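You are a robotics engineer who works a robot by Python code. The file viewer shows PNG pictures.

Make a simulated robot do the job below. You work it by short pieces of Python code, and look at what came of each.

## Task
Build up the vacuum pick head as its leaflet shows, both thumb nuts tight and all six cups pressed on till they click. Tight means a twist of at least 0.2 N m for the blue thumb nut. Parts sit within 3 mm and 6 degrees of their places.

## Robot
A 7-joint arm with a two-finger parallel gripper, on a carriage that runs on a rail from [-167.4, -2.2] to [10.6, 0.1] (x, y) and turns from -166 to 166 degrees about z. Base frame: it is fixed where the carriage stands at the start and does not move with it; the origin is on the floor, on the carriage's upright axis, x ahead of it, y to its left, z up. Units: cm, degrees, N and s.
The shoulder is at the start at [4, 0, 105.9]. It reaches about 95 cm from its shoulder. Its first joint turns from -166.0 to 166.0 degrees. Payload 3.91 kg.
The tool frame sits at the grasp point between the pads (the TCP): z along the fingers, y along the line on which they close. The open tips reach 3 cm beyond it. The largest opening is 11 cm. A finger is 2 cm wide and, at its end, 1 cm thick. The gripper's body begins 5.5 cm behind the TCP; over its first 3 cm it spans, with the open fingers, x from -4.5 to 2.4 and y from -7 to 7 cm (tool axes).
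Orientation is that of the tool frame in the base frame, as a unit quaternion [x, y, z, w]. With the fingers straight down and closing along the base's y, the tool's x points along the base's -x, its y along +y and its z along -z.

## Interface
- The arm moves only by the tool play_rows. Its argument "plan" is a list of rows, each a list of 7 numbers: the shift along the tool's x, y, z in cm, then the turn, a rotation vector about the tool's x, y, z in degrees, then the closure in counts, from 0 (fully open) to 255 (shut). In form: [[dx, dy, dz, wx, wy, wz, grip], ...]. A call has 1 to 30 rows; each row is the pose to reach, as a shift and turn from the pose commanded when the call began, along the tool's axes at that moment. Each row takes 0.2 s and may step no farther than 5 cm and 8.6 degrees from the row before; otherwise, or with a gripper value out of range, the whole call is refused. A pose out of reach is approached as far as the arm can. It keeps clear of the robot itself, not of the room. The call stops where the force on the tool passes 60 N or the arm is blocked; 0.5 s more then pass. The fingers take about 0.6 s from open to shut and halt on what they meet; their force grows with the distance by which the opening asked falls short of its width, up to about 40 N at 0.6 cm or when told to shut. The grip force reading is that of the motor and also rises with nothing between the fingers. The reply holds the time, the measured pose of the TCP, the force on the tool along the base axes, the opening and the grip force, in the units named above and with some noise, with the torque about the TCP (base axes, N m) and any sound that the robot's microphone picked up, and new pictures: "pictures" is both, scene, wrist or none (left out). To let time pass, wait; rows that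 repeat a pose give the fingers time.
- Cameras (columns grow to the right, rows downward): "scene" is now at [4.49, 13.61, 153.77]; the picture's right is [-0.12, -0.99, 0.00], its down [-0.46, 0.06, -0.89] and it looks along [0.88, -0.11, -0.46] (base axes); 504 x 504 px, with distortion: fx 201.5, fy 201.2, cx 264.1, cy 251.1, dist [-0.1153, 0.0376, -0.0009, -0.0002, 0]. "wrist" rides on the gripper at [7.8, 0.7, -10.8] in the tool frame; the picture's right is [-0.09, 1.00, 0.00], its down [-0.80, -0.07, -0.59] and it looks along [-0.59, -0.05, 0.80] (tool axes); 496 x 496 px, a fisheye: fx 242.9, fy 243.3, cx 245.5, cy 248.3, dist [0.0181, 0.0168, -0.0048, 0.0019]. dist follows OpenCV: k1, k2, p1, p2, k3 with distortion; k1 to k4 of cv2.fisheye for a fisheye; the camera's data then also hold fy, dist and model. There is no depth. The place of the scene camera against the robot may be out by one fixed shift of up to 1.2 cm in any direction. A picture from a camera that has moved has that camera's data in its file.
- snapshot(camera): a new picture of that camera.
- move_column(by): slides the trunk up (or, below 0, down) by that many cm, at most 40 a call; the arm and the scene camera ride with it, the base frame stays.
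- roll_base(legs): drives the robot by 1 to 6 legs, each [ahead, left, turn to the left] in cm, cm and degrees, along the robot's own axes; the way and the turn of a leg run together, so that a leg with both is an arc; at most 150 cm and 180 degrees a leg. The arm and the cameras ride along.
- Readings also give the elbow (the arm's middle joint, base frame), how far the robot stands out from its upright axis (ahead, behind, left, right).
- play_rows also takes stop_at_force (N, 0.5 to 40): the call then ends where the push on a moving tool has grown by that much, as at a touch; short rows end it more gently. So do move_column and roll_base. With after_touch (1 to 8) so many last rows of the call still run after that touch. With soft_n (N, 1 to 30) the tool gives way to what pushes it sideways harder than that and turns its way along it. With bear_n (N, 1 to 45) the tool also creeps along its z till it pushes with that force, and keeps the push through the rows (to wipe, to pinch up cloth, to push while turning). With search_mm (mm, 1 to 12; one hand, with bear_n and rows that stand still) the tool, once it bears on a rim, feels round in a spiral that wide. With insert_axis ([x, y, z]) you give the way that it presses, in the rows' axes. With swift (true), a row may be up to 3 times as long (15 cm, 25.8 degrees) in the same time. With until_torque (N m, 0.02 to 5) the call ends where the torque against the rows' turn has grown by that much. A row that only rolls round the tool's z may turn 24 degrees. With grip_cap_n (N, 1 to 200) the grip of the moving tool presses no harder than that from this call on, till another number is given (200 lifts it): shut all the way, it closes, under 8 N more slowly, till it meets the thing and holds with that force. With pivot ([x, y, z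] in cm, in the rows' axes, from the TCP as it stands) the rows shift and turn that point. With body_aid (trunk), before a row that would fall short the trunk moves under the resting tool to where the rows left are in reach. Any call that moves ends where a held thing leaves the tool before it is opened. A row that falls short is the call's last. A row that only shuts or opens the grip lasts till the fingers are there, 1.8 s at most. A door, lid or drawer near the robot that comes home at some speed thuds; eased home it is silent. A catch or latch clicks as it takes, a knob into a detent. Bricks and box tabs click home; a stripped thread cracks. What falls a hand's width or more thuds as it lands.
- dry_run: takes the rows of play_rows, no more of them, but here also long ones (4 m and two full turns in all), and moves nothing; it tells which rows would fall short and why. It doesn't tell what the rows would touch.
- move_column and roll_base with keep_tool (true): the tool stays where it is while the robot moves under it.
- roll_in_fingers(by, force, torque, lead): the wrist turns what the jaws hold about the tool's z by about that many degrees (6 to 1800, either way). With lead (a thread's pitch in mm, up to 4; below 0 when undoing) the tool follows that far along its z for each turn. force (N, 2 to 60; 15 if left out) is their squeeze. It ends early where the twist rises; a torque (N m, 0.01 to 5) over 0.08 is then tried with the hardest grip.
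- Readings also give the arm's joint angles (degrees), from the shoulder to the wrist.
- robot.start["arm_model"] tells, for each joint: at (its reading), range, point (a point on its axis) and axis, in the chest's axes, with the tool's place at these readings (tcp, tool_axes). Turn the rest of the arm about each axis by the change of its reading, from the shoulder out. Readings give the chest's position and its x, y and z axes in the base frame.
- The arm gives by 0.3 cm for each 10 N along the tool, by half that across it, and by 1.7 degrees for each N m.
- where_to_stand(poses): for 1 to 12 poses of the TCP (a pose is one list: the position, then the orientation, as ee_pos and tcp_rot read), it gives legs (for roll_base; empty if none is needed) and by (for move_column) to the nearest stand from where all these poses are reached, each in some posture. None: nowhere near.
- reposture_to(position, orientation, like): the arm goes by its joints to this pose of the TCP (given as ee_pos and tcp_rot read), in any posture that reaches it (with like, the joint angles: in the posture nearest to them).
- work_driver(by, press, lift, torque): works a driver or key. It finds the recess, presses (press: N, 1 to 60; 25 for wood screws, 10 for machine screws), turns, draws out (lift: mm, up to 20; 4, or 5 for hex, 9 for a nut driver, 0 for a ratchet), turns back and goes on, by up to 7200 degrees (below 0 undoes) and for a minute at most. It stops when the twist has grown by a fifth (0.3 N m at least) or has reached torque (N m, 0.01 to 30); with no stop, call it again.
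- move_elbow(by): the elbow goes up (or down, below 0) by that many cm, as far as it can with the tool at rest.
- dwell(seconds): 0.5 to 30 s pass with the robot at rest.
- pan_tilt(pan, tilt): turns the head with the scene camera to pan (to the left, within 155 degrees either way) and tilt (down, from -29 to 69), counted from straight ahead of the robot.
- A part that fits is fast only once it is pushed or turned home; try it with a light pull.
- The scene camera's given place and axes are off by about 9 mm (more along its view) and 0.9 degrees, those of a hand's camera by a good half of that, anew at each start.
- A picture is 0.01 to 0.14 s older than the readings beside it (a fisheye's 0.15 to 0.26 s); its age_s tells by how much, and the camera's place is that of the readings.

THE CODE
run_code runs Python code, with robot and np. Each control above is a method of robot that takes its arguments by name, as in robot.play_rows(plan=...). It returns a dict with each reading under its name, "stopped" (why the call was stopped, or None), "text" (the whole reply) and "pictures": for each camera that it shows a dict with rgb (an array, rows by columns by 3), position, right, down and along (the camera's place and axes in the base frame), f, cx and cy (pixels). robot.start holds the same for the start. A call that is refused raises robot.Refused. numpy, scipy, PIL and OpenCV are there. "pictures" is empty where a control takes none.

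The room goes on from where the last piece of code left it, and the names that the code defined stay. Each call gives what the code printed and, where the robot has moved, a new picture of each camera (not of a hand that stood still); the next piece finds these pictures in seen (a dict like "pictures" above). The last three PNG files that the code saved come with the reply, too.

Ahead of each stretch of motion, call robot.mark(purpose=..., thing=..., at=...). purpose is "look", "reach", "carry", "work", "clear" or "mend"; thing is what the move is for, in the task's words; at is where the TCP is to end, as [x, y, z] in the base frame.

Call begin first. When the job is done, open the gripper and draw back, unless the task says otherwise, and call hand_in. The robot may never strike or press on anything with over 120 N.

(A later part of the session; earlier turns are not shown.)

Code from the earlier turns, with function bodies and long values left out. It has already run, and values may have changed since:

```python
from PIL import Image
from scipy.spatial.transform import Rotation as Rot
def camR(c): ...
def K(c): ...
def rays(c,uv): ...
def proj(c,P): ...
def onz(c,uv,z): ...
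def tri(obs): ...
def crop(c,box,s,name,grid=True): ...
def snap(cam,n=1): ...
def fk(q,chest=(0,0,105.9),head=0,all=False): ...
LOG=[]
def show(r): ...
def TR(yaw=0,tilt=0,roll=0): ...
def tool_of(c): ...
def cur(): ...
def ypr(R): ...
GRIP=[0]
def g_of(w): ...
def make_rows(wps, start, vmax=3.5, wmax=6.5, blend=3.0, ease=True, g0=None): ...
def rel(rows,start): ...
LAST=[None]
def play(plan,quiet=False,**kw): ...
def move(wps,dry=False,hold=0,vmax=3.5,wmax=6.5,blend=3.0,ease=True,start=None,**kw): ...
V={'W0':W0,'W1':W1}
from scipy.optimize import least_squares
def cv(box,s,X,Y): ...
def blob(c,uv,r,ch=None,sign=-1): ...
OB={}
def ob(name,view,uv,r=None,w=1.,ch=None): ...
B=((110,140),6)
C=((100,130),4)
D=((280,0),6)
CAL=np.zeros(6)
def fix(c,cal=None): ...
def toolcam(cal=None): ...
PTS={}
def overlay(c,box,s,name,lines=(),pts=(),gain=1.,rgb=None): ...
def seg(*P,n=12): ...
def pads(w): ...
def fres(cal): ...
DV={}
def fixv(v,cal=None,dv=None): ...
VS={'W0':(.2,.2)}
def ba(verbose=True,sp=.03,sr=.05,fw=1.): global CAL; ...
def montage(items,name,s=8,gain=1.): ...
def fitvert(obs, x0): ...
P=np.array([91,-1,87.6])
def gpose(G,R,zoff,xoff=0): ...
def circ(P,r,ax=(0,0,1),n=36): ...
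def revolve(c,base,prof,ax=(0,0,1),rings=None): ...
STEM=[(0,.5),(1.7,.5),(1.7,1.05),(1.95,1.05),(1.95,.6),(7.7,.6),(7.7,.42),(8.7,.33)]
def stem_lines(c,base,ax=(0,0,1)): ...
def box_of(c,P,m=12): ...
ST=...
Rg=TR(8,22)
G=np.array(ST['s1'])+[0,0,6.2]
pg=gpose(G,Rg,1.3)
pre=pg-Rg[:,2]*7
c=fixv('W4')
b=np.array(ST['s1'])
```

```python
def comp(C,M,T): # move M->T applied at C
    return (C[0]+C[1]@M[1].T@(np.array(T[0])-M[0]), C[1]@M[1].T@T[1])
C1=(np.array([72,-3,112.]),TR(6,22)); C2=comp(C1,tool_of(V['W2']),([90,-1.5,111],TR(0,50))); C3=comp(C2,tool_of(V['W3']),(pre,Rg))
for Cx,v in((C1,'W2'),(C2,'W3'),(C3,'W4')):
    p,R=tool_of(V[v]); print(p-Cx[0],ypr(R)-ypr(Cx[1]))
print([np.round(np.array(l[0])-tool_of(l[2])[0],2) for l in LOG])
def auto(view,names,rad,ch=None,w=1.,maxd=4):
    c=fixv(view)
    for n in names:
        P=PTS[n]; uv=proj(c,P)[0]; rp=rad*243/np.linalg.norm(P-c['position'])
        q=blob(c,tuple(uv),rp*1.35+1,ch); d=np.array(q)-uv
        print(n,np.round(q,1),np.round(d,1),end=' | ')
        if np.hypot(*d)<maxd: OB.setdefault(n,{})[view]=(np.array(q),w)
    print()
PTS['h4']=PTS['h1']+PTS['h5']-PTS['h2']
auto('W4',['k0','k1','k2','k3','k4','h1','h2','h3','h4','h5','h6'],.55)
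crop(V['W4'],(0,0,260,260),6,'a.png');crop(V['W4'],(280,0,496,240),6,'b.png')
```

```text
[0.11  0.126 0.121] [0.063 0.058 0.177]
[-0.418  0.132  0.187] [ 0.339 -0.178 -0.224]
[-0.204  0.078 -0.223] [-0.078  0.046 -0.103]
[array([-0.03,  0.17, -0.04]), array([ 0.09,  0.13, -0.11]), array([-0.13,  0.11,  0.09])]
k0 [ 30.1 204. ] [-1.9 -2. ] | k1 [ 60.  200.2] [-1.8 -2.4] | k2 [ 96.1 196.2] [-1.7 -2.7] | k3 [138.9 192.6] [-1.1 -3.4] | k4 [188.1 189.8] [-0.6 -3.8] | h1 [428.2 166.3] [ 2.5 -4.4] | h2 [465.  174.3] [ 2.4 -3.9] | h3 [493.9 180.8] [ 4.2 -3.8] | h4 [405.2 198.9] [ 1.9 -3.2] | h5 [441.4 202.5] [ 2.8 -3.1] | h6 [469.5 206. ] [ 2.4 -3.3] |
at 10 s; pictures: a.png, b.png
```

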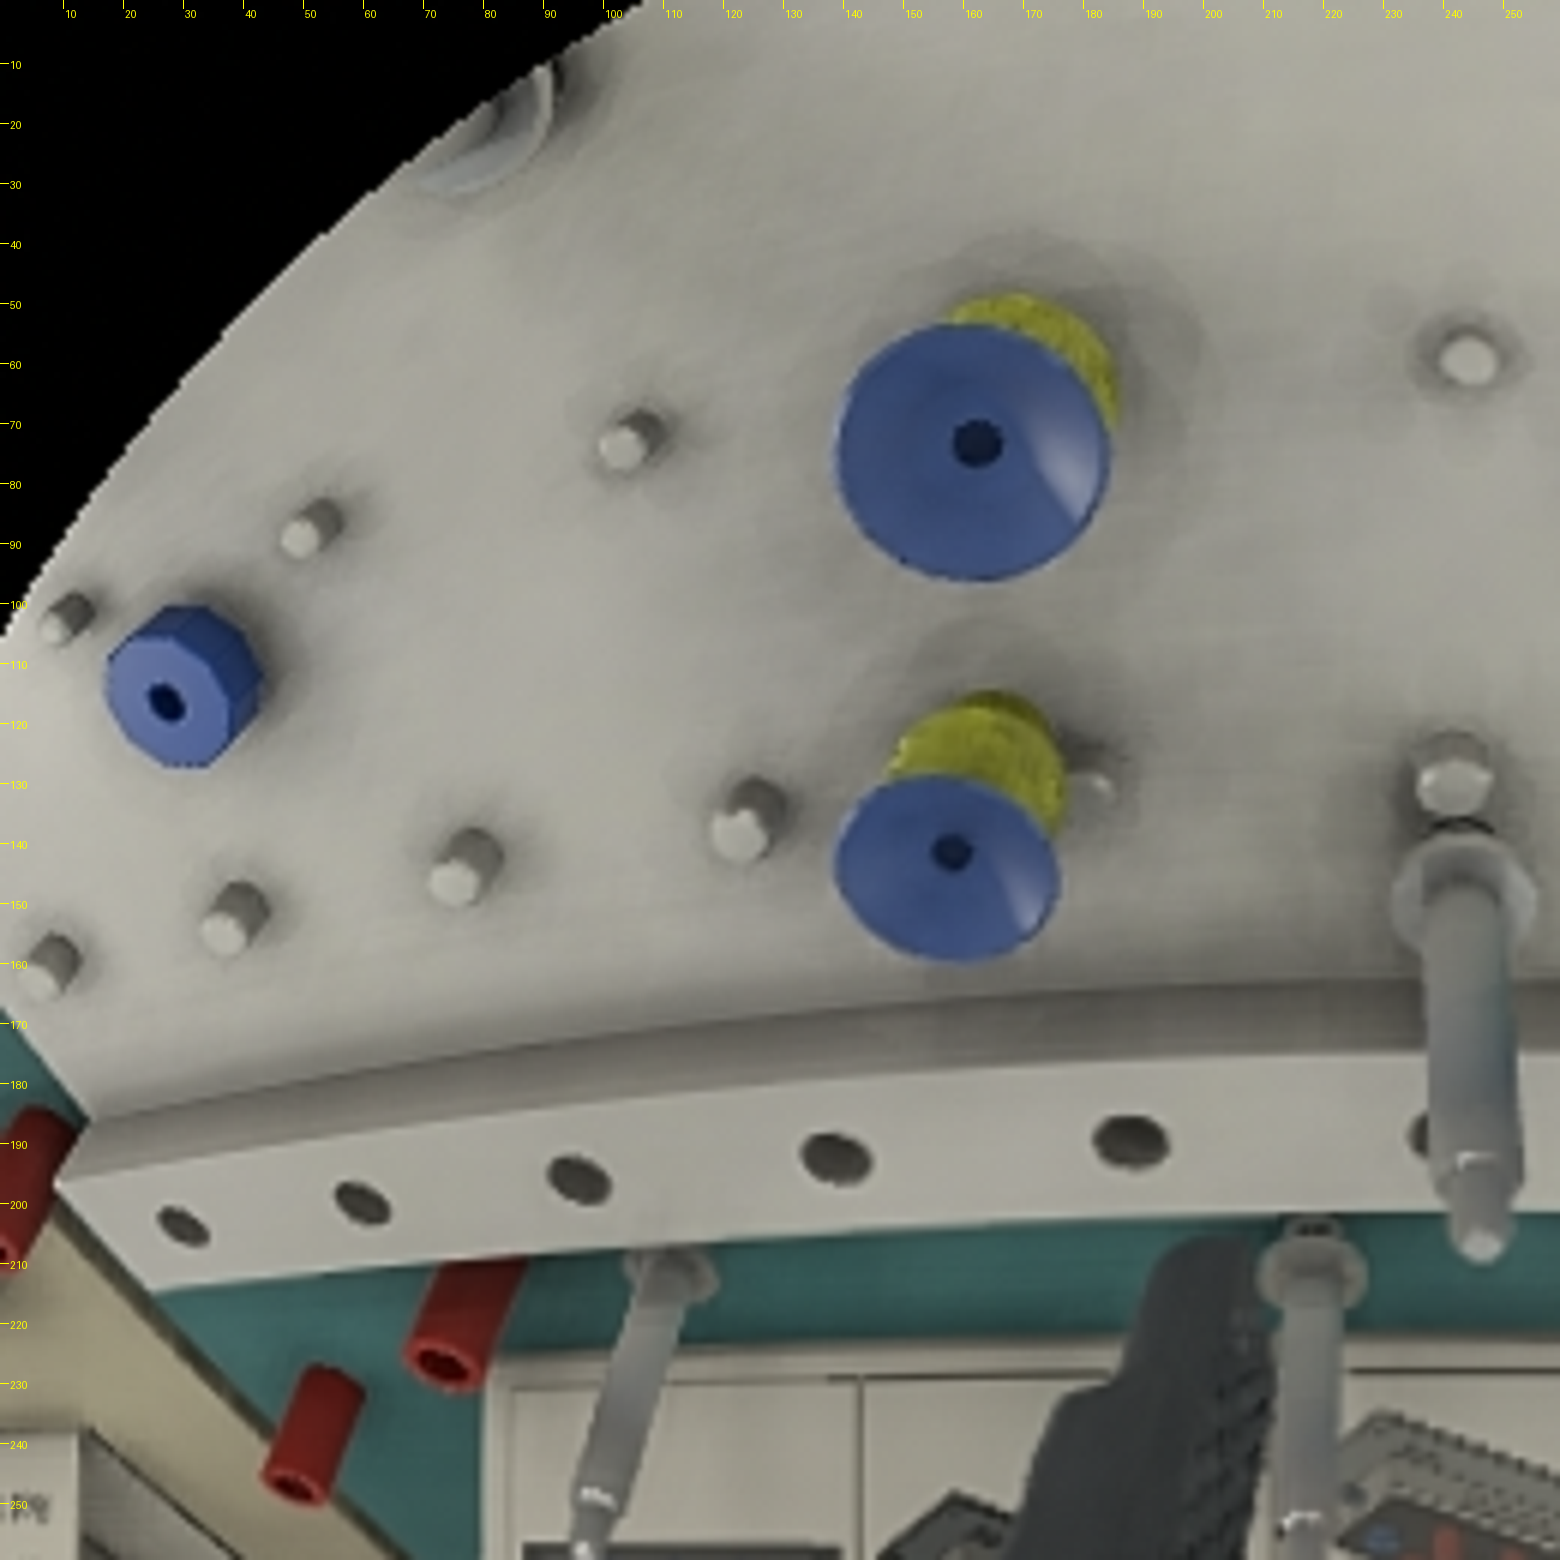

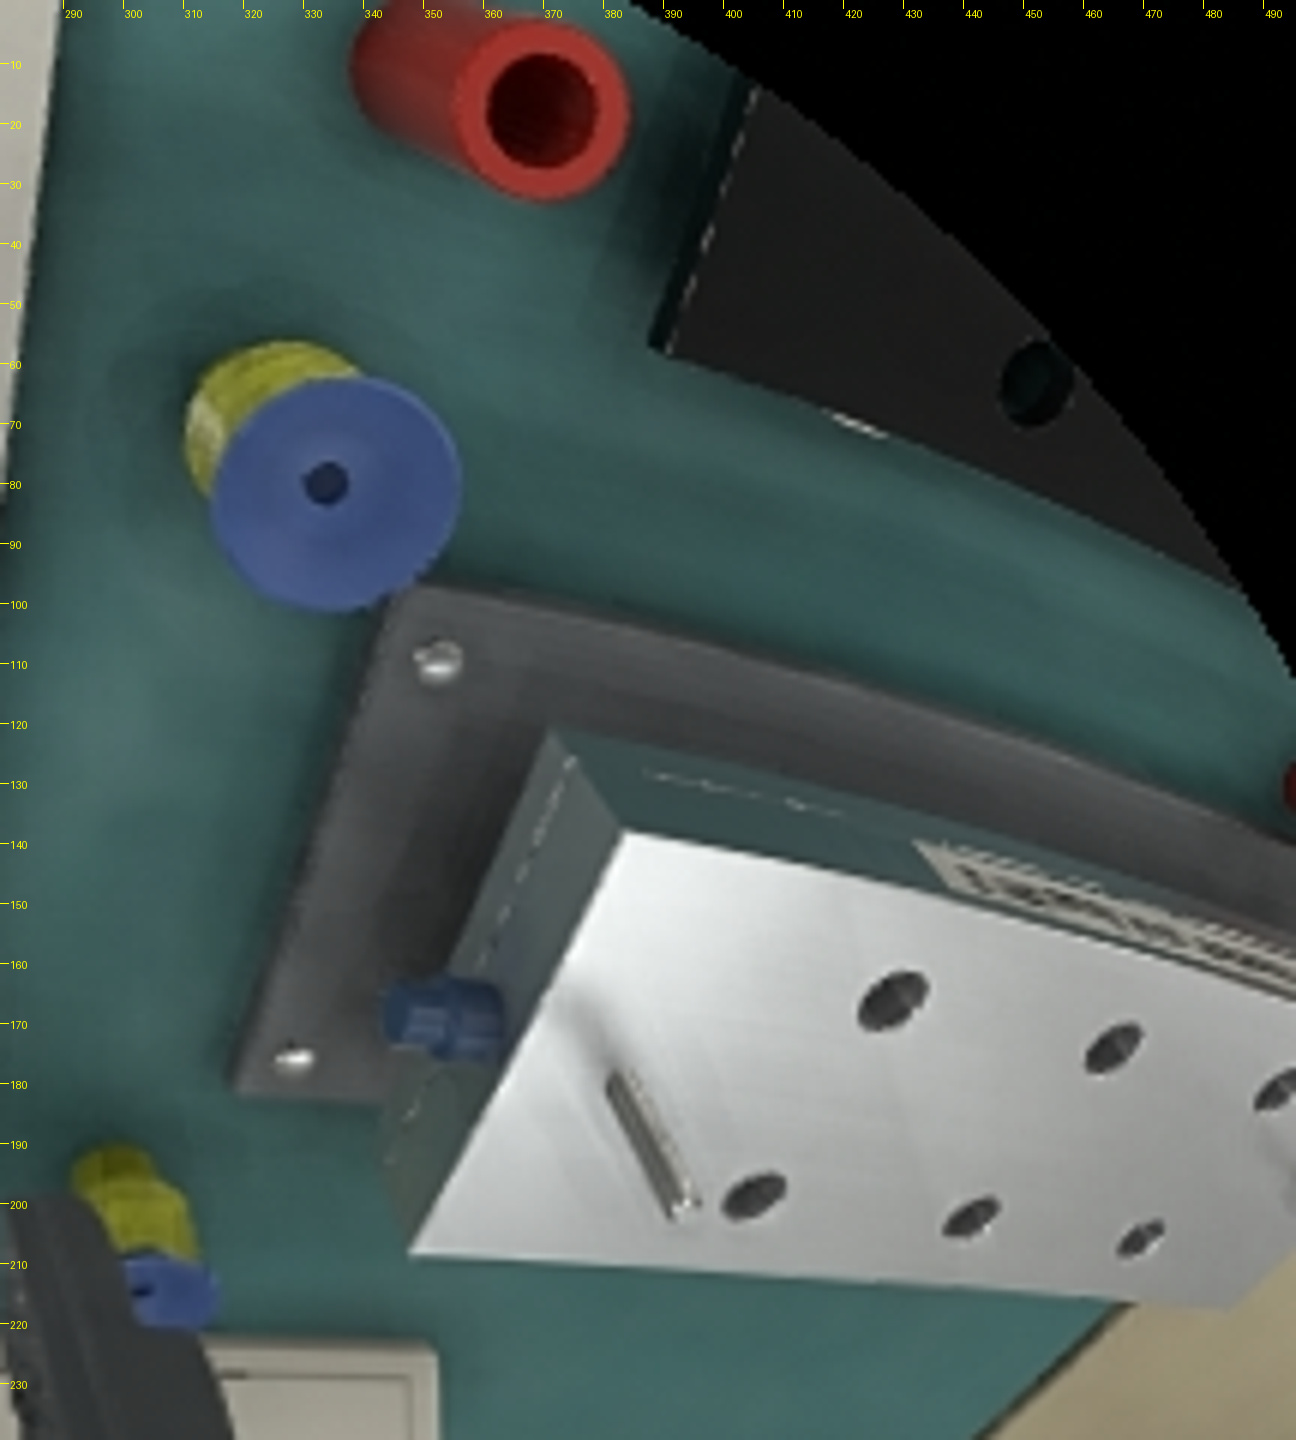

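```python
A6=((0,0),6)
ob('h1','W4',(428.2,166.3));ob('h2','W4',(465,174.3))
ob('n1','W4',cv(*A6,167,703),5,ch=2);ob('c4','W4',cv(*A6,977,443),6.5,ch=2);ob('c3','W4',cv(*A6,952,852),5.5,ch=2);ob('c2','W4',cv(*D,325,483),6,ch=2)
ob('r4','W4',cv(*A6,442,1362),None,.7);ob('r5','W4',cv(*A6,294,1489),None,.7);ob('rackA','W4',cv(*A6,152,1292),None,.7)
ob('r2','W4',cv(*D,543,110),12,ch=0);ob('r2','W2',cv(*D,354,389),7,ch=0)
ob('mA','W4',cv(*D,624,831),None,.7);ob('mA','W2',cv(*D,428,785),None,.7);ob('mB','W4',cv(*D,408,1253),None,.7);ob('mB','W2',cv(*D,333,1066),None,.7)
ob('mA','W1b',cv(*C,929,492),None,.5);ob('mB','W1b',cv(*C,875,590),None,.5)
ob('stR','W4',cv(*D,684,1210),None,.5);ob('stR','W2',cv(*D,490,1014),None,.5)
ob('s1','W4',(246.1,206.9));ob('s1','W2',(273.3,169));ob('s1','W1b',cv(*C,761,551),None,.4)
ob('s5','W3',(86.3,75.6));ob('s5','W2',(164.7,211.3),None,.4);ob('s5','W4',cv(*A6,586,1551),None,.5)
ob('s6','W3',(239.2,48));ob('s6','W2',(250.2,213),None,.5)
ob('leafR','W4',cv(*A6,484,1362),None,.3);ob('lg1','W4',cv(*A6,860,1377),None,.7)
ba()
```

```text
CAL [-0.158  0.092  0.142  0.112 -0.387  0.335] sd [0.023 0.022 0.039 0.06  0.087 0.054] rms 0.22252606991496188
fres [-0.1 -0.7  0.3  0.2  0.3 -0.2 -0.1 -0.1  0.4 -0.4 -0.6  0.1 -0.2 -0. ]
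W0 [ 0.033 -0.017 -0.024 -0.069 -0.008 -0.055]
W1 [ 0.001  0.016  0.003  0.022 -0.008  0.058]
W1b [ 0.008 -0.001  0.007 -0.004 -0.033 -0.012]
W2 [-0.146 -0.019  0.012 -0.087  0.035  0.026]
W3 [-0.01   0.005 -0.109  0.03   0.054 -0.009]
W4 [ 0.18  -0.001  0.019  0.031 -0.08  -0.05 ]
k0 [ 86.72  -26.592  88.252] sd [0.09 0.08 0.09] {'W2': [-0.1, 0.1], 'W1': [0.1, 0.1], 'W1b': [-0.1, -0.1], 'W4': [0.0, -0.1]}
k1 [ 86.658 -20.974  88.238] sd [0.09 0.07 0.1 ] {'W2': [-0.1, 0.0], 'W1': [0.0, -0.0], 'W1b': [0.0, 0.0], 'W4': [0.0, -0.0]}
k2 [ 86.609 -15.372  88.201] sd [0.1  0.06 0.1 ] {'W2': [-0.1, -0.0], 'W1': [0.0, 0.0], 'W1b': [-0.0, 0.0], 'W4': [0.0, -0.0]}
k3 [86.524 -9.76  88.2  ] sd [0.11 0.05 0.11] {'W2': [0.0, -0.1], 'W1': [-0.1, -0.0], 'W1b': [0.0, -0.1], 'W4': [0.0, 0.1]}
k4 [86.489 -4.145 88.138] sd [0.14 0.05 0.15] {'W2': [0.0, -0.1], 'W1': [0.0, -0.1], 'W1b': [-0.1, -0.1], 'W4': [0.0, 0.1]}
n1 [ 75.247 -18.821  87.753] sd [0.06 0.06 0.08] {'W2': [-0.4, 0.2], 'W1': [0.1, 0.0], 'W1b': [0.1, 0.2], 'W4': [0.1, -0.2]}
c4 [73.397 -4.239 89.594] sd [0.07 0.05 0.15] {'W2': [-0.2, 0.2], 'W1': [0.4, -0.2], 'W4': [0.0, -0.0]}
c3 [79.275 -5.613 89.436] sd [0.12 0.06 0.17] {'W2': [0.0, -0.3], 'W1': [0.1, -0.6], 'W4': [0.0, 0.2]}
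c2 [73.62   7.782 89.034] sd [0.13 0.15 0.35] {'W2': [-0.3, -0.3], 'W1': [0.3, -0.0], 'W4': [0.0, 0.1]}
c5 [62.672 -2.545 88.718] sd [0.07 0.06 0.24] {'W2': [0.0, -0.0], 'W1': [-0.1, 0.0]}
c6 [ 62.33  -24.587  88.797] sd [0.2  0.09 0.41] {'W1': [-0.0, 0.0], 'W1b': [0.2, -0.0], 'W0': [-0.1, 0.1]}
c1 [89.856  9.007 88.96 ] sd [0.28 0.17 0.39] {'W2': [0.6, 0.2], 'W3': [-0.4, -0.1]}
r3 [ 61.551 -12.416  89.022] sd [0.09 0.06 0.17] {'W1': [-0.0, -0.0], 'W1b': [0.0, 0.1], 'W0': [0.1, -0.1], 'W2': [-0.4, 0.3]}
r4 [ 91.152 -21.14   89.127] sd [0.11 0.1  0.12] {'W2': [-0.2, -0.3], 'W3': [0.1, -0.0], 'W1': [0.1, -0.0], 'W4': [-0.0, 0.5]}
r5 [ 96.367 -29.859  89.153] sd [0.15 0.16 0.14] {'W2': [-0.1, 0.4], 'W3': [0.0, -0.2], 'W1b': [-0.0, 0.5], 'W4': [-0.0, -0.1]}
trayA [ 64.26  -29.794  86.092] sd [0.08 0.08 0.14] {'W2': [0.1, -0.2], 'W1': [-0.1, 0.4], 'W1b': [-0.2, -0.2], 'W0': [0.0, 0.1]}
trayB [63.804  4.221 86.233] sd [0.09 0.12 0.43] {'W2': [0.0, -0.0], 'W1b': [-0.0, 0.0]}
rackA [ 88.826 -29.615  88.185] sd [0.12 0.11 0.12] {'W2': [0.2, -0.2], 'W1': [-0.1, 0.3], 'W1b': [-0.1, 0.3], 'W4': [-0.2, -0.2]}
s5 [ 90.25  -15.064  94.367] sd [0.14 0.12 0.14] {'W2': [-1.0, 1.1], 'W3': [0.1, -0.1], 'W4': [-0.6, 0.2]}
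s6 [92.008 -1.023 93.57 ] sd [0.38 0.04 0.43] {'W2': [-0.1, 0.1], 'W3': [0.0, -0.0]}
leafR [ 95.069 -23.329  86.127] sd [0.17 0.15 0.19] {'W2': [0.0, 1.1], 'W3': [-0.1, -0.3], 'W1b': [-0.2, -0.5], 'W4': [0.3, -0.1]}
lg1 [ 95.72  -12.427  86.538] sd [0.2  0.11 0.2 ] {'W2': [-0.1, 0.0], 'W3': [-0.1, -0.0], 'W4': [0.3, 0.0]}
lg2 [96.107 -2.134 86.221] sd [0.4  0.06 0.46] {'W2': [0.1, -0.0], 'W3': [-0.1, 0.0]}
lg3 [95.818  8.146 86.637] sd [0.42 0.18 0.49] {'W2': [0.4, 0.1], 'W3': [-0.2, -0.0]}
h1 [78.799 19.028 91.042] sd [0.14 0.19 0.18] {'W2': [0.1, -0.1], 'W0': [-0.0, 0.0], 'W4': [-0.0, 0.1]}
h2 [78.674 24.956 91.106] sd [0.13 0.21 0.17] {'W2': [0.0, -0.1], 'W0': [0.0, -0.0], 'W4': [-0.0, 0.1]}
h3 [78.74  31.194 90.92 ] sd [0.25 0.42 0.33] {'W2': [0.0, 0.0], 'W0': [-0.1, -0.0]}
h5 [83.797 25.39  90.786] sd [0.35 0.42 0.4 ] {'W2': [0.1, 0.0], 'W0': [-0.1, 0.0]}
h6 [83.512 31.149 91.026] sd [0.36 0.5  0.4 ] {'W2': [-0.0, -0.0], 'W0': [0.1, 0.0]}
h4 [83.702 19.162 90.972] sd [0.22 0.23 0.23] {'W2': [0.1, -0.1], 'W4': [-0.0, 0.1]}
pR [67.206 14.392 87.43 ] sd [0.12 0.21 0.35] {'W2': [0.0, -0.0], 'W0': [-0.1, 0.0]}
r2 [68.499  9.092 89.06 ] sd [0.06 0.1  0.21] {'W4': [-0.0, -0.0], 'W2': [0.0, 0.0]}
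mA [76.651 12.251 91.348] sd [0.22 0.27 0.37] {'W4': [-0.0, 0.1], 'W2': [0.1, -0.2], 'W1b': [-0.2, 0.3]}
mB [86.022 12.746 90.839] sd [0.38 0.26 0.36] {'W4': [0.1, -0.0], 'W2': [-0.0, 0.0], 'W1b': [-0.2, -0.0]}
stR [81.344 14.705 93.748] sd [0.33 0.33 0.33] {'W4': [-0.1, 0.1], 'W2': [0.2, -0.3]}
s1 [81.203  1.538 95.142] sd [0.19 0.04 0.17] {'W4': [-0.1, -0.1], 'W2': [0.1, 0.2], 'W1b': [0.8, 0.5]}
at 10 s; pictures: none, as the robot has not moved
```

```python
c=snap('wrist',4); print(c['position'],V['W4']['position'],c['along'],V['W4']['along'],c['age_s'])
for n in ['k2','k4','h1','h4']: print(n,np.array(blob(c,tuple(OB[n]['W4'][0]),9))-np.array(blob(V['W4'],tuple(OB[n]['W4'][0]),9)))
print(LAST[0]['text'])
q=LAST[0]['joint angles']; p,R=fk(q,np.array(LAST[0]['chest position']),19.95); print(p,ypr(R))
```

```text
[ 67.63   0.38 106.55] [ 67.63   0.38 106.55] [ 0.852  0.062 -0.52 ] [ 0.852  0.062 -0.52 ] 0.205
k2 [0.002 0.001]
k4 [ 0.    -0.002]
h1 [-0.002 -0.   ]
h4 [-0.001 -0.002]
time_s: 10.2
ee_pos: [78.77, 1.29, 99.55]
tcp_rot: [-0.066, 0.979, 0.013, 0.192]
wrist_force: [0.3, -0.9, 0.5]
ft_torque: [-0.02, -0.04, 0.01]
opening: 4.46
finger_force: 0.0
joint angles: [29.3, 41.1, 11.4, 92.4, -8.8, 25.3, -2.7]
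elbow: [42.4, -2.51, 140.12]
joints allow a turn about the tool's z of: [230.0, -210.0]
trunk travel left (down, up): [-58.4, 0.6]
robot x, y, heading: [11.04, 0.35, 19.8]
stands out: [66.8, 192.2, 76.7, 27.7]
chest position: [10.92, 0.15, 113.85]
chest axes: [[0.9398, 0.3416, 0.0], [-0.3416, 0.9398, 0.0], [0.0, 0.0, 1.0]]
head pan, tilt: [-7.0, 27.6]
[78.85   1.25  99.503] [ 7.788 22.231 -0.028]
at 10 s; pictures: none, as the robot has not moved
```

```python
def ba_test(sp,sr,intr,fw=1,skip=()):
    names=[n for n in OB if len([v for v in OB[n] if v not in skip])>=2]
    views=sorted({v for n in names for v in OB[n] if v not in skip}); nv=len(views); o=11+6*nv
    idx={v:[i for i,n in enumerate(names) if v in OB[n]] for v in views}
    uv={v:np.array([OB[names[i]][v][0] for i in idx[v]]) for v in views}; ww={v:np.array([OB[names[i]][v][1] for i in idx[v]]) for v in views}
    def f(x):
        P=x[o:].reshape(-1,3); out=[x[:6]/.5*.3,fres(x[:6])*fw,x[6:11]/intr*.3]
        for j,v in enumerate(views):
            dv=x[11+6*j:17+6*j]; a,b=VS.get(v,(sp,sr)); c=fixv(v,x[:6],dv)
            c['f']+=x[6];c['fy']+=x[7];c['cx']+=x[8];c['cy']+=x[9];c['dist']=c['dist']+np.array([x[10]*.005,0,0,0])
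            out.append(((proj(c,P[idx[v]])-uv[v])*ww[v][:,None]).ravel()); out+= [dv[:3]/a*.3,dv[3:]/b*.3]
        return np.concatenate(out)
    s=least_squares(f,np.r_[CAL,np.zeros(5+6*nv),np.array([PTS[n] for n in names]).ravel()],max_nfev=15)
    print('cost',round(s.cost,2),'cal',s.x[:6],'intr',s.x[6:11]); 
    if sp>.01:
        for j,v in enumerate(views): print('  ',v,s.x[11+6*j:17+6*j])
    print('  ',{n:np.round(s.x[o+3*names.index(n):][:3],2).tolist() for n in('k2','h1','s1','trayA')})
ba_test(.001,.001,.001);ba_test(.001,.001,.001,0);ba_test(.001,.001,3,0);ba_test(.2,.001,.001);ba_test(.011,.3,.001);ba_test(.2,.2,.001)
```

```text
cost 20.58 cal [-0.193  0.114 -0.085  0.273  0.098  0.321] intr [-0. -0.  0. -0. -0.]
   {'k2': [86.42, -15.57, 88.1], 'h1': [78.46, 18.92, 91.12], 's1': [81.54, 1.57, 94.63], 'trayA': [64.06, -30.1, 85.99]}
cost 7.05 cal [ 0.861 -1.176 -0.356  0.378  0.437 -0.5  ] intr [-0. -0. -0.  0.  0.]
   {'k2': [85.43, -16.76, 88.17], 'h1': [77.18, 17.46, 90.82], 's1': [79.99, 0.16, 94.91], 'trayA': [63.33, -31.58, 86.21]}
cost 5.04 cal [-0.287 -0.485  0.058  0.502 -0.146  0.025] intr [-3.17  -5.091 -0.751  1.59   0.975]
   {'k2': [86.21, -16.02, 88.29], 'h1': [78.28, 18.46, 90.88], 's1': [80.86, 0.95, 95.18], 'trayA': [63.89, -30.76, 85.98]}
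cost 2.84 cal [-0.22   0.079  0.139  0.055 -0.149  0.316] intr [-0. -0.  0.  0. -0.]
   W0 [ 0.075 -0.023  0.037 -0.089 -0.062  0.012]
   W1 [ 0.033  0.11   0.098 -0.    -0.     0.   ]
   W1b [ 0.093  0.025  0.13   0.    -0.    -0.   ]
   W2 [-0.232 -0.07   0.042 -0.    -0.     0.   ]
   W3 [-0.073 -0.029 -0.334 -0.     0.    -0.   ]
   W4 [ 0.104 -0.014  0.027  0.     0.    -0.   ]
   {'k2': [86.47, -15.34, 88.16], 'h1': [78.75, 19.16, 90.91], 's1': [81.11, 1.54, 95.11], 'trayA': [64.12, -29.74, 86.16]}
cost 3.17 cal [-0.207  0.042  0.124 -0.041 -0.164  0.229] intr [ 0. -0.  0. -0. -0.]
   W0 [ 0.127  0.014  0.003 -0.049 -0.107 -0.198]
   W1 [ 0.001  0.    -0.001  0.015 -0.206  0.24 ]
   W1b [ 0.001  0.    -0.001  0.025 -0.227  0.05 ]
   W2 [-0.007  0.001  0.006 -0.07   0.127  0.019]
   W3 [ 0.001 -0.    -0.004  0.155  0.528  0.058]
   W4 [ 0.004 -0.001 -0.001  0.238 -0.542 -0.124]
   {'k2': [86.44, -15.19, 88.34], 'h1': [78.51, 18.76, 91.44], 's1': [81.07, 1.56, 95.25], 'trayA': [64.3, -29.7, 86.1]}
cost 2.13 cal [-0.227  0.063  0.129  0.013 -0.104  0.277] intr [-0. -0.  0. -0. -0.]
   W0 [ 0.082 -0.039  0.053 -0.062 -0.101 -0.035]
   W1 [ 0.029  0.061  0.054 -0.024 -0.065  0.127]
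   W1b [ 0.075  0.028  0.093  0.026 -0.063 -0.042]
   W2 [-0.187 -0.063  0.08  -0.001  0.069  0.03 ]
   W3 [-0.051  0.024 -0.308 -0.004  0.11  -0.053]
   W4 [ 0.052 -0.011  0.028  0.157 -0.148 -0.097]
   {'k2': [86.44, -15.3, 88.18], 'h1': [78.66, 19.07, 91.08], 's1': [81.05, 1.55, 95.18], 'trayA': [64.13, -29.72, 86.2]}
at 10 s; pictures: none, as the robot has not moved
```

```python
import functools
ba=functools.partial(ba,sp=.17,sr=.15)
ba(verbose=['s1','s5','s6','k2','h1','h2','h4','h5','h6','trayA','trayB','n1'])
def truep(v):
    c=fixv(v); t=toolcam(); R=camR(c)@camR(t).T; return c['position']-R@t['position'],R
print(truep('W4')[0],ypr(truep('W4')[1]),C3[0],ypr(C3[1]))
x=fitvert([('W4',(246.1,206.9),'tip'),('W4',(243.8,149.6),'col'),('W2',(273.3,169),'tip'),('W2',(268.1,140),'col'),('W1b',cv(*C,761,551),'tip'),('W1b',cv(*C,749,487),'col'),('W1',cv(*B,1086,790),'col')],[81,2])
b=np.array([x[0],x[1],86.2])
montage([(v,box_of(fixv(v),[b,b+[0,0,9]],18),stem_lines(fixv(v),b)) for v in('W4','W2','W1b')],'a.png',9)
```

```text
CAL [-0.225  0.06   0.13   0.014 -0.134  0.26 ] sd [0.041 0.042 0.05  0.108 0.188 0.111] rms 0.13120075951695198
fres [-0.2 -0.7  0.2  0.3  0.4 -0.1 -0.  -0.1  0.3 -0.2 -0.3  0.2 -0.1  0. ]
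k2 [ 86.47  -15.307  88.141] sd [0.19 0.12 0.18] {'W2': [-0.0, -0.0], 'W1': [-0.0, 0.0], 'W1b': [0.0, 0.0], 'W4': [0.0, -0.0]}
n1 [ 75.132 -18.772  87.727] sd [0.15 0.11 0.17] {'W2': [-0.2, 0.2], 'W1': [0.1, -0.0], 'W1b': [0.0, 0.2], 'W4': [0.1, -0.2]}
trayA [ 64.148 -29.736  86.16 ] sd [0.15 0.13 0.21] {'W2': [0.1, -0.3], 'W1': [-0.1, 0.3], 'W1b': [-0.2, -0.2], 'W0': [-0.0, 0.2]}
trayB [63.629  4.208 86.384] sd [0.15 0.16 0.47] {'W2': [0.0, -0.0], 'W1b': [-0.0, 0.0]}
s5 [ 90.015 -14.896  94.334] sd [0.22 0.16 0.2 ] {'W2': [-0.6, 0.8], 'W3': [0.1, -0.1], 'W4': [-0.4, 0.1]}
s6 [91.469 -1.007 93.836] sd [0.45 0.12 0.48] {'W2': [-0.1, 0.0], 'W3': [0.0, -0.0]}
h1 [78.661 19.069 91.051] sd [0.23 0.27 0.28] {'W2': [0.0, -0.0], 'W0': [-0.0, 0.0], 'W4': [-0.0, 0.0]}
h2 [78.525 24.999 91.13 ] sd [0.23 0.31 0.27] {'W2': [-0.0, 0.0], 'W0': [0.0, -0.0], 'W4': [0.0, -0.0]}
h5 [83.564 25.366 90.854] sd [0.43 0.49 0.46] {'W2': [0.1, 0.0], 'W0': [-0.1, 0.0]}
h6 [83.269 31.111 91.106] sd [0.43 0.58 0.46] {'W2': [-0.1, -0.0], 'W0': [0.1, 0.0]}
h4 [83.543 19.183 90.984] sd [0.31 0.31 0.32] {'W2': [-0.0, 0.0], 'W4': [0.0, -0.0]}
s1 [81.049  1.55  95.161] sd [0.24 0.11 0.23] {'W4': [-0.1, -0.1], 'W2': [0.1, 0.1], 'W1b': [0.8, 0.5]}
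[78.977  1.179 99.486] [ 7.57  22.357  0.164] [79.101  1.105 99.682] [ 7.784 22.196  0.129]
[81.192  1.584 88.098 95.015] ['col', 'tip'] [ 0.2 -0.3 -0.5  0.2  0.1  0.3 -0.1  0.   0.6  0.5 -0.  -0.3 -0.  -0.2]
at 10 s; pictures: a.png
```

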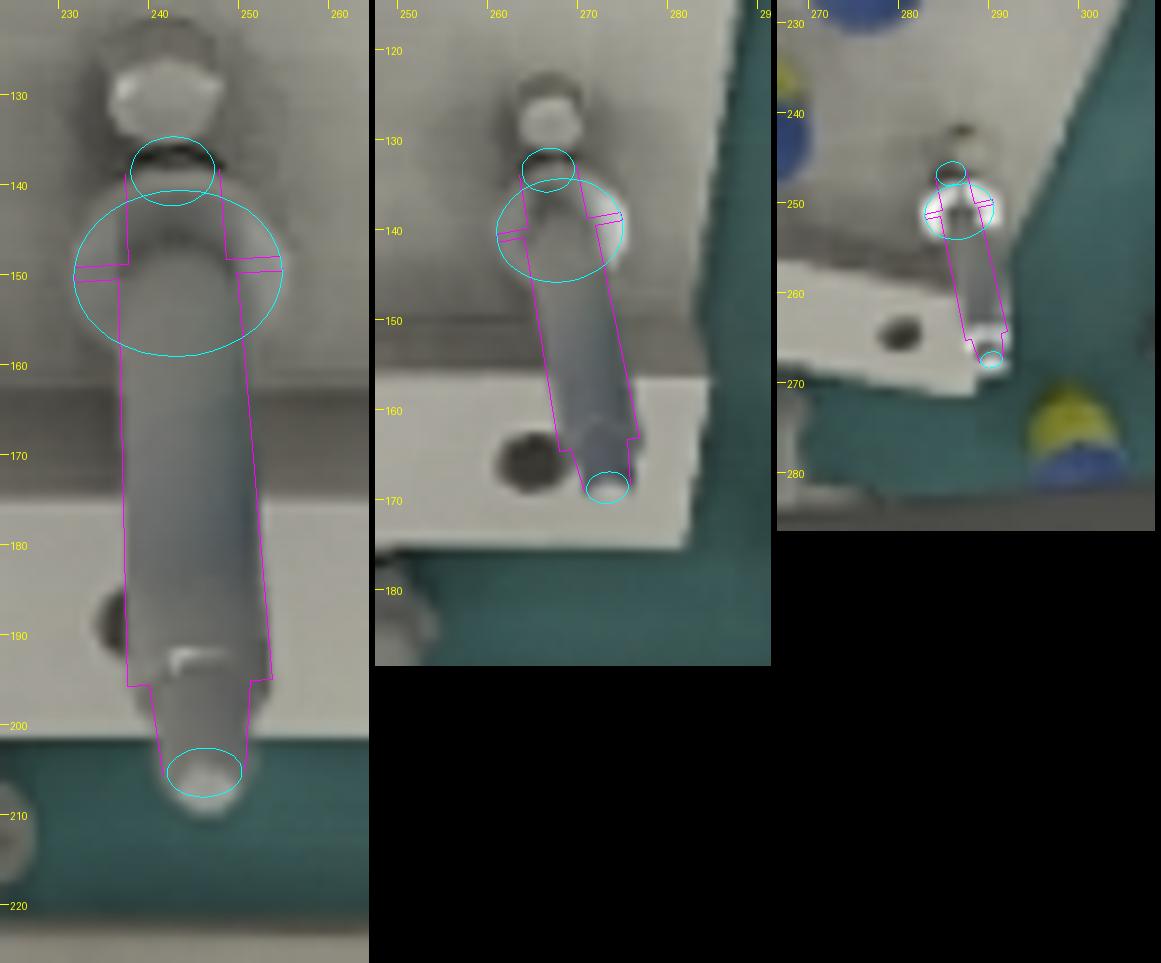

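```python
STEM=[(0,.5),(1.7,.5),(1.7,1.1),(1.95,1.1),(1.95,.6),(7.8,.6),(7.8,.45),(8.8,.33)]
def stem_lines(c,base,ax=(0,0,1)): return revolve(c,base,STEM,ax,[(1.95,1.1),(8.8,.3),(0,.45)])
ST['s1']=[81.19,1.58,86.2]
G=np.array(ST['s1'])+[0,0,6.3]; pg=gpose(G,Rg,1.3)
r=move([(pg,Rg,g_of(3.0))],start=truep('W4'),vmax=2.5)
V['W5']=snap('wrist',4); DV['W5']=DV['W4'].copy(); c=fixv('W5'); b=np.array(ST['s1'])
print(truep('W5')[0]-pg)
overlay(c,box_of(c,[b,b+[0,0,9]],40),6,'a.png',stem_lines(c,b))
auto('W5',['k1','k2','k3','k4','h1','h2','h4','h5'],.55,maxd=6)
```

```text
t 11.9 stop None pos [80.66, 1.52, 93.76] rot [-0.07, 0.979, 0.014, 0.189] F [0.7, 0.8, 0.8] T [-0.01, 0.0, -0.02] open 3.03 ff 0.1 q [27.8, 48.8, 10.1, 88.1, -9.5, 22.1, -2.7]
    {"joints allow a turn about the tool's z of": [230.0, -210.0]}
    cam-> p [80.754  1.54  93.821] ypr [ 8.123 21.947  0.029]
[0.127 0.025 0.142]
k1 [ 31.3 229.9] [1.1 1.4] | k2 [ 69.5 227.7] [1.3 1.8] | k3 [117.5 225.6] [1.7 2. ] | k4 [175.9 223.9] [2.  2.5] | h1 [468.9 202.3] [2.1 3.5] | h2 [502.  221.8] [ 0.  16.6] | h4 [435.4 236.2] [1.8 3.2] | h5 [471.5 237.2] [2.  3.4] |
at 12 s; pictures: scene, wrist, a.png
```

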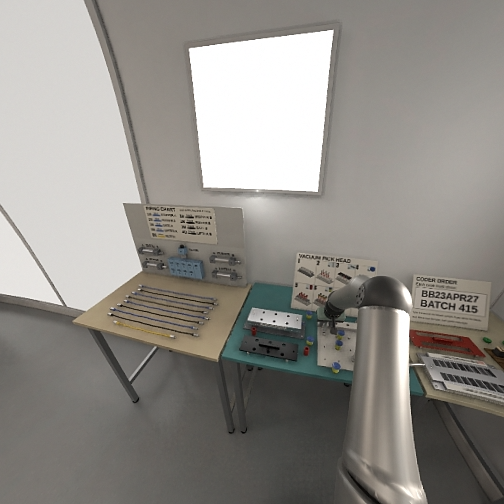

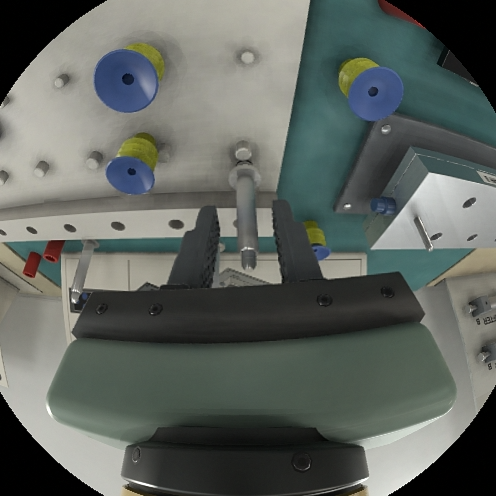

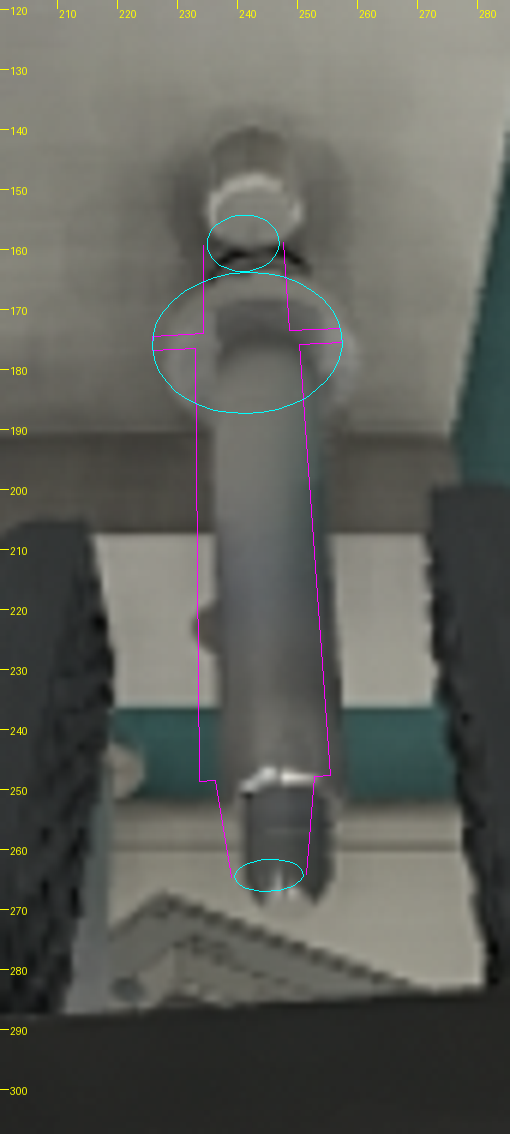

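```python
ob('c4','W5',(127.5,79),7,ch=2);ob('c3','W5',(133.5,171),6,ch=2);ob('c2','W5',(372.5,91.5),7,ch=2)
ba(verbose=['s1','k2','k4','h1','h2','h4','h5','h6','c2','c3','c4'])
C4=comp(C3,truep('W4'),(pg,Rg))
for Cx,v in((C1,'W2'),(C2,'W3'),(C3,'W4'),(C4,'W5')):
    p,R=tool_of(V[v]); pt,Rt=truep(v); print(v,'rep-cmd',p-Cx[0],ypr(R)-ypr(Cx[1]),'true-cmd',pt-Cx[0],ypr(Rt)-ypr(Cx[1]))
```

```text
moved c3 W5 (133.5, 171) (np.float64(131.1856473728399), np.float64(171.24492218165784))
CAL [-0.216  0.05   0.135 -0.011 -0.176  0.237] sd [0.038 0.04  0.048 0.103 0.175 0.107] rms 0.1273654396547969
fres [-0.2 -0.8  0.1  0.3  0.4 -0.1 -0.  -0.1  0.3 -0.2 -0.3  0.2 -0.1  0. ]
k2 [ 86.474 -15.251  88.207] sd [0.16 0.11 0.15] {'W2': [-0.0, -0.0], 'W1': [-0.0, 0.0], 'W1b': [0.0, 0.0], 'W4': [-0.0, -0.0], 'W5': [0.0, -0.0]}
k4 [86.326 -4.046 88.184] sd [0.18 0.1  0.17] {'W2': [0.0, -0.1], 'W1': [-0.0, 0.1], 'W1b': [-0.0, -0.1], 'W4': [0.0, 0.1], 'W5': [-0.0, -0.0]}
c4 [73.294 -4.186 89.611] sd [0.12 0.09 0.17] {'W2': [-0.3, 0.2], 'W1': [0.2, -0.2], 'W4': [0.1, -0.0], 'W5': [-0.0, 0.0]}
c3 [79.124 -5.527 89.517] sd [0.15 0.09 0.16] {'W2': [0.1, -0.3], 'W1': [0.1, -0.4], 'W4': [-0.1, 0.1], 'W5': [0.0, -0.0]}
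c2 [73.563  7.936 88.865] sd [0.14 0.14 0.26] {'W2': [-0.2, -0.3], 'W1': [0.3, -0.1], 'W4': [0.0, 0.1], 'W5': [0.0, 0.0]}
h1 [78.613 19.044 91.173] sd [0.17 0.2  0.18] {'W2': [0.0, -0.0], 'W0': [-0.0, -0.0], 'W4': [0.0, -0.0], 'W5': [-0.0, 0.0]}
h2 [78.475 24.956 91.257] sd [0.19 0.27 0.22] {'W2': [-0.0, 0.0], 'W0': [-0.0, -0.0], 'W4': [0.0, -0.0]}
h5 [83.393 25.193 91.119] sd [0.21 0.26 0.2 ] {'W2': [0.1, 0.0], 'W0': [-0.1, 0.1], 'W5': [0.0, -0.0]}
h6 [83.16  30.996 91.29 ] sd [0.38 0.51 0.4 ] {'W2': [-0.1, -0.0], 'W0': [0.1, 0.0]}
h4 [83.472 19.152 91.122] sd [0.2  0.2  0.19] {'W2': [-0.0, 0.0], 'W4': [0.0, 0.0], 'W5': [-0.0, -0.0]}
s1 [81.033  1.583 95.232] sd [0.22 0.09 0.21] {'W4': [-0.1, -0.1], 'W2': [0.1, 0.1], 'W1b': [0.8, 0.5]}
W2 rep-cmd [0.11  0.126 0.121] [0.063 0.058 0.177] true-cmd [-0.093  0.105  0.185] [ 0.102 -0.001  0.173]
W3 rep-cmd [-0.418  0.132  0.187] [ 0.339 -0.178 -0.224] true-cmd [-0.486  0.192 -0.138] [ 0.295 -0.239 -0.201]
W4 rep-cmd [-0.204  0.078 -0.223] [-0.078  0.046 -0.103] true-cmd [-0.129  0.106 -0.141] [-0.209  0.192  0.066]
W5 rep-cmd [-0.063  0.137 -0.019] [-0.086  0.14   0.093] true-cmd [-0.066  0.004 -0.122] [-0.116  0.093  0.08 ]
at 12 s; pictures: none, as the robot has not moved
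```

```python
CMD=[C4]
def play(plan,quiet=False,**kw):
    r=robot.play_rows(plan=plan,**kw); LAST[0]=r
    c=robot.snapshot(camera='wrist')['pictures']['wrist']; p,R=tool_of(c)
    a=plan[-1]; GRIP[0]=a[6]
    CMD[0]=(CMD[0][0]+CMD[0][1]@np.array(a[:3]),CMD[0][1]@Rot.from_rotvec(np.radians(a[3:6])).as_matrix())
    dp=p-CMD[0][0]; dr=ypr(R)-ypr(CMD[0][1])
    if r['stopped'] or 'bear_n' in kw or 'soft_n' in kw: CMD[0]=(p,R)
    if not quiet: show(r); print('    p',p,'ypr',ypr(R),'rep-cmd',np.round(dp,2),np.round(dr,1))
    return r
def show(r):
    print('t',r.get('time_s'),'stop',r.get('stopped'),'F',r.get('wrist_force'),'T',r.get('ft_torque'),'open',r.get('opening'),'ff',r.get('finger_force'),'q',r.get('joint angles'))
    known={'stopped','text','time_s','ee_pos','tcp_rot','wrist_force','ft_torque','opening','finger_force','joint angles','elbow','trunk travel left (down, up)','robot x, y, heading','stands out','chest position','chest axes','head pan, tilt','pictures',"joints allow a turn about the tool's z of"}
    ex={k:v for k,v in r.items() if k not in known}
    if ex: print('   ',ex)
def move(wps,dry=False,hold=0,vmax=3.5,wmax=6.5,blend=3.0,ease=True,start=None,pre=(),post=(),**kw):
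    st=CMD[0] if start is None else start
    g0=pre[-1] if pre else GRIP[0]
    rows=[(st[0],st[1],g) for g in pre]+make_rows(wps,st,vmax,wmax,blend,ease,g0); rows+= [rows[-1]]*hold+[(rows[-1][0],rows[-1][1],g) for g in post]
    if dry:
        sub=rows if len(rows)<=30 else [rows[int(i)] for i in np.linspace(0,len(rows)-1,30)]
        t=robot.dry_run(plan=rel(sub,st))['text']; print(len(rows),'rows:',t); return t
    while rows:
        ch,rows=rows[:30],rows[30:]
        r=play(rel(ch,st),**kw); st=ch[-1][:2]
        if r['stopped']: break
    return r
Z=np.array([0,0,1.])
r=play([[0,0,0,0,0,0,g_of(1.7)],[0,0,0,0,0,0,255]])
V['W5g']=snap('wrist',3)
pt,Rt=truep('W5'); bt=Rt.T@(np.array(ST['s1'])-pt); at=Rt.T@Z; print(bt,at)
tc=toolcam()
overlay(tc,(205,135,290,285),7,'a.png',stem_lines(tc,bt,at),rgb=V['W5g']['rgb'])
```

```text
t 12.9 stop None F [0.8, 0.1, 1.0] T [-0.02, 0.0, 0.05] open 1.1 ff 39.6 q [27.9, 48.8, 10.1, 88.1, -9.5, 22.2, -2.7]
    {'mean force': [0.07, -0.06, 0.35]}
    p [80.734  1.531 93.84 ] ypr [ 8.123 21.942  0.034] rep-cmd [-0.08  0.13 -0.  ] [-0.1  0.1  0.1]
[2.379 0.108 7.147] [-0.373  0.    -0.928]
at 13 s; pictures: scene, wrist, a.png
```

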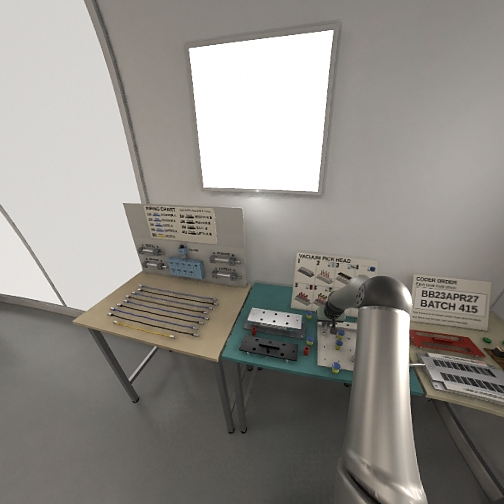

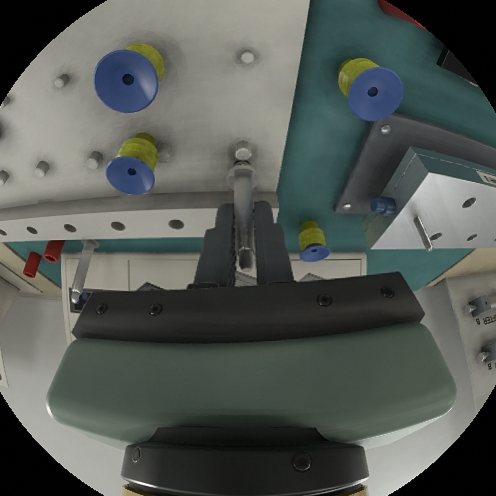

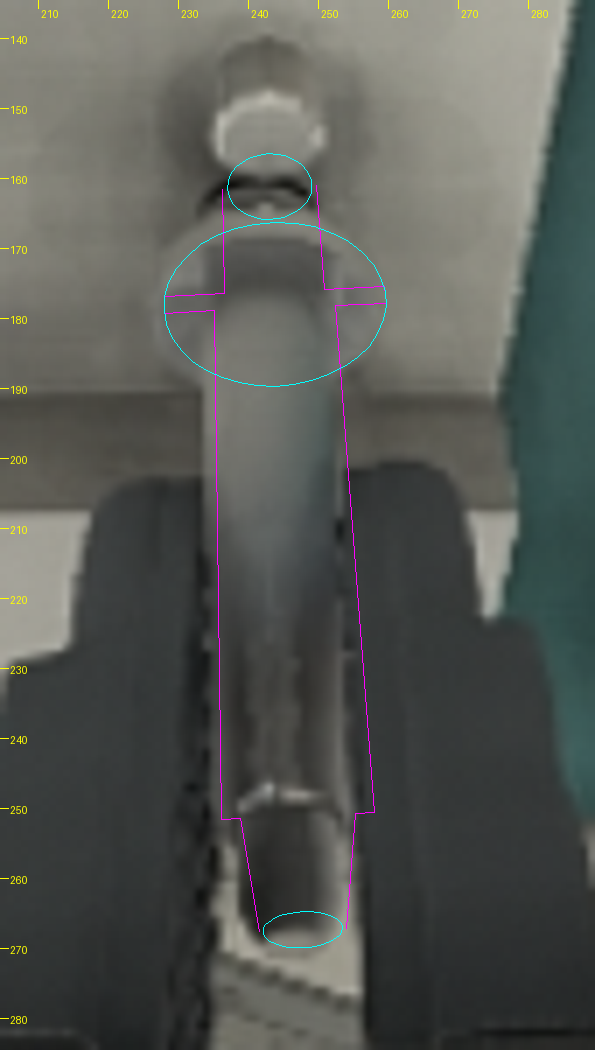

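```python
bt=np.array([2.38,0.0,7.15])
def place_pose(P,R,bt): return np.array(P,float)-R@bt
Rp=TR(10,22); H6=np.array([83.2,31.05,91.15])
pp=place_pose(H6+Z*2.0,Rp,bt); p0=CMD[0][0]
robot.mark(purpose='carry',thing='stem',at=list(place_pose(H6-Z*1.7,Rp,bt)))
wp=[(p0+Z*5,Rg),([p0[0],p0[1]+5,pp[2]+3],Rg),(pp+Z*3+[0,-2,0],Rp),(pp,Rp)]
move(wp,dry=True)
r=move(wp)
V['W6']=snap('wrist',4)
auto('W6',['h1','h2','h3','h4','h5','h6'],.55,maxd=7)
crop(V['W6'],(40,20,400,300),4,'a.png')
```

```text
13 rows: every row is in reach
t 16.0 stop None F [-1.5, -0.2, -0.1] T [-0.02, -0.01, 0.0] open 1.1 ff 39.2 q [-3.7, 53.7, 2.7, 64.5, -11.9, 40.6, 22.2]
    p [ 82.57   31.033 100.707] ypr [10.291 22.374 -0.136] rep-cmd [-0.17  0.06  0.04] [ 0.3  0.4 -0.1]
h1 [ 84.4 104.4] [-0.   1.4] | h2 [159.4  94.9] [1.7 1.4] | h3 [245.9  94.2] [-0.1  1.1] | h4 [102.4 153.1] [-0.7  1.1] | h5 [167.8 148.6] [-1.   0.9] | h6 [241.2 149. ] [1.6 1.4] |
at 16 s; pictures: scene, wrist, a.png
```

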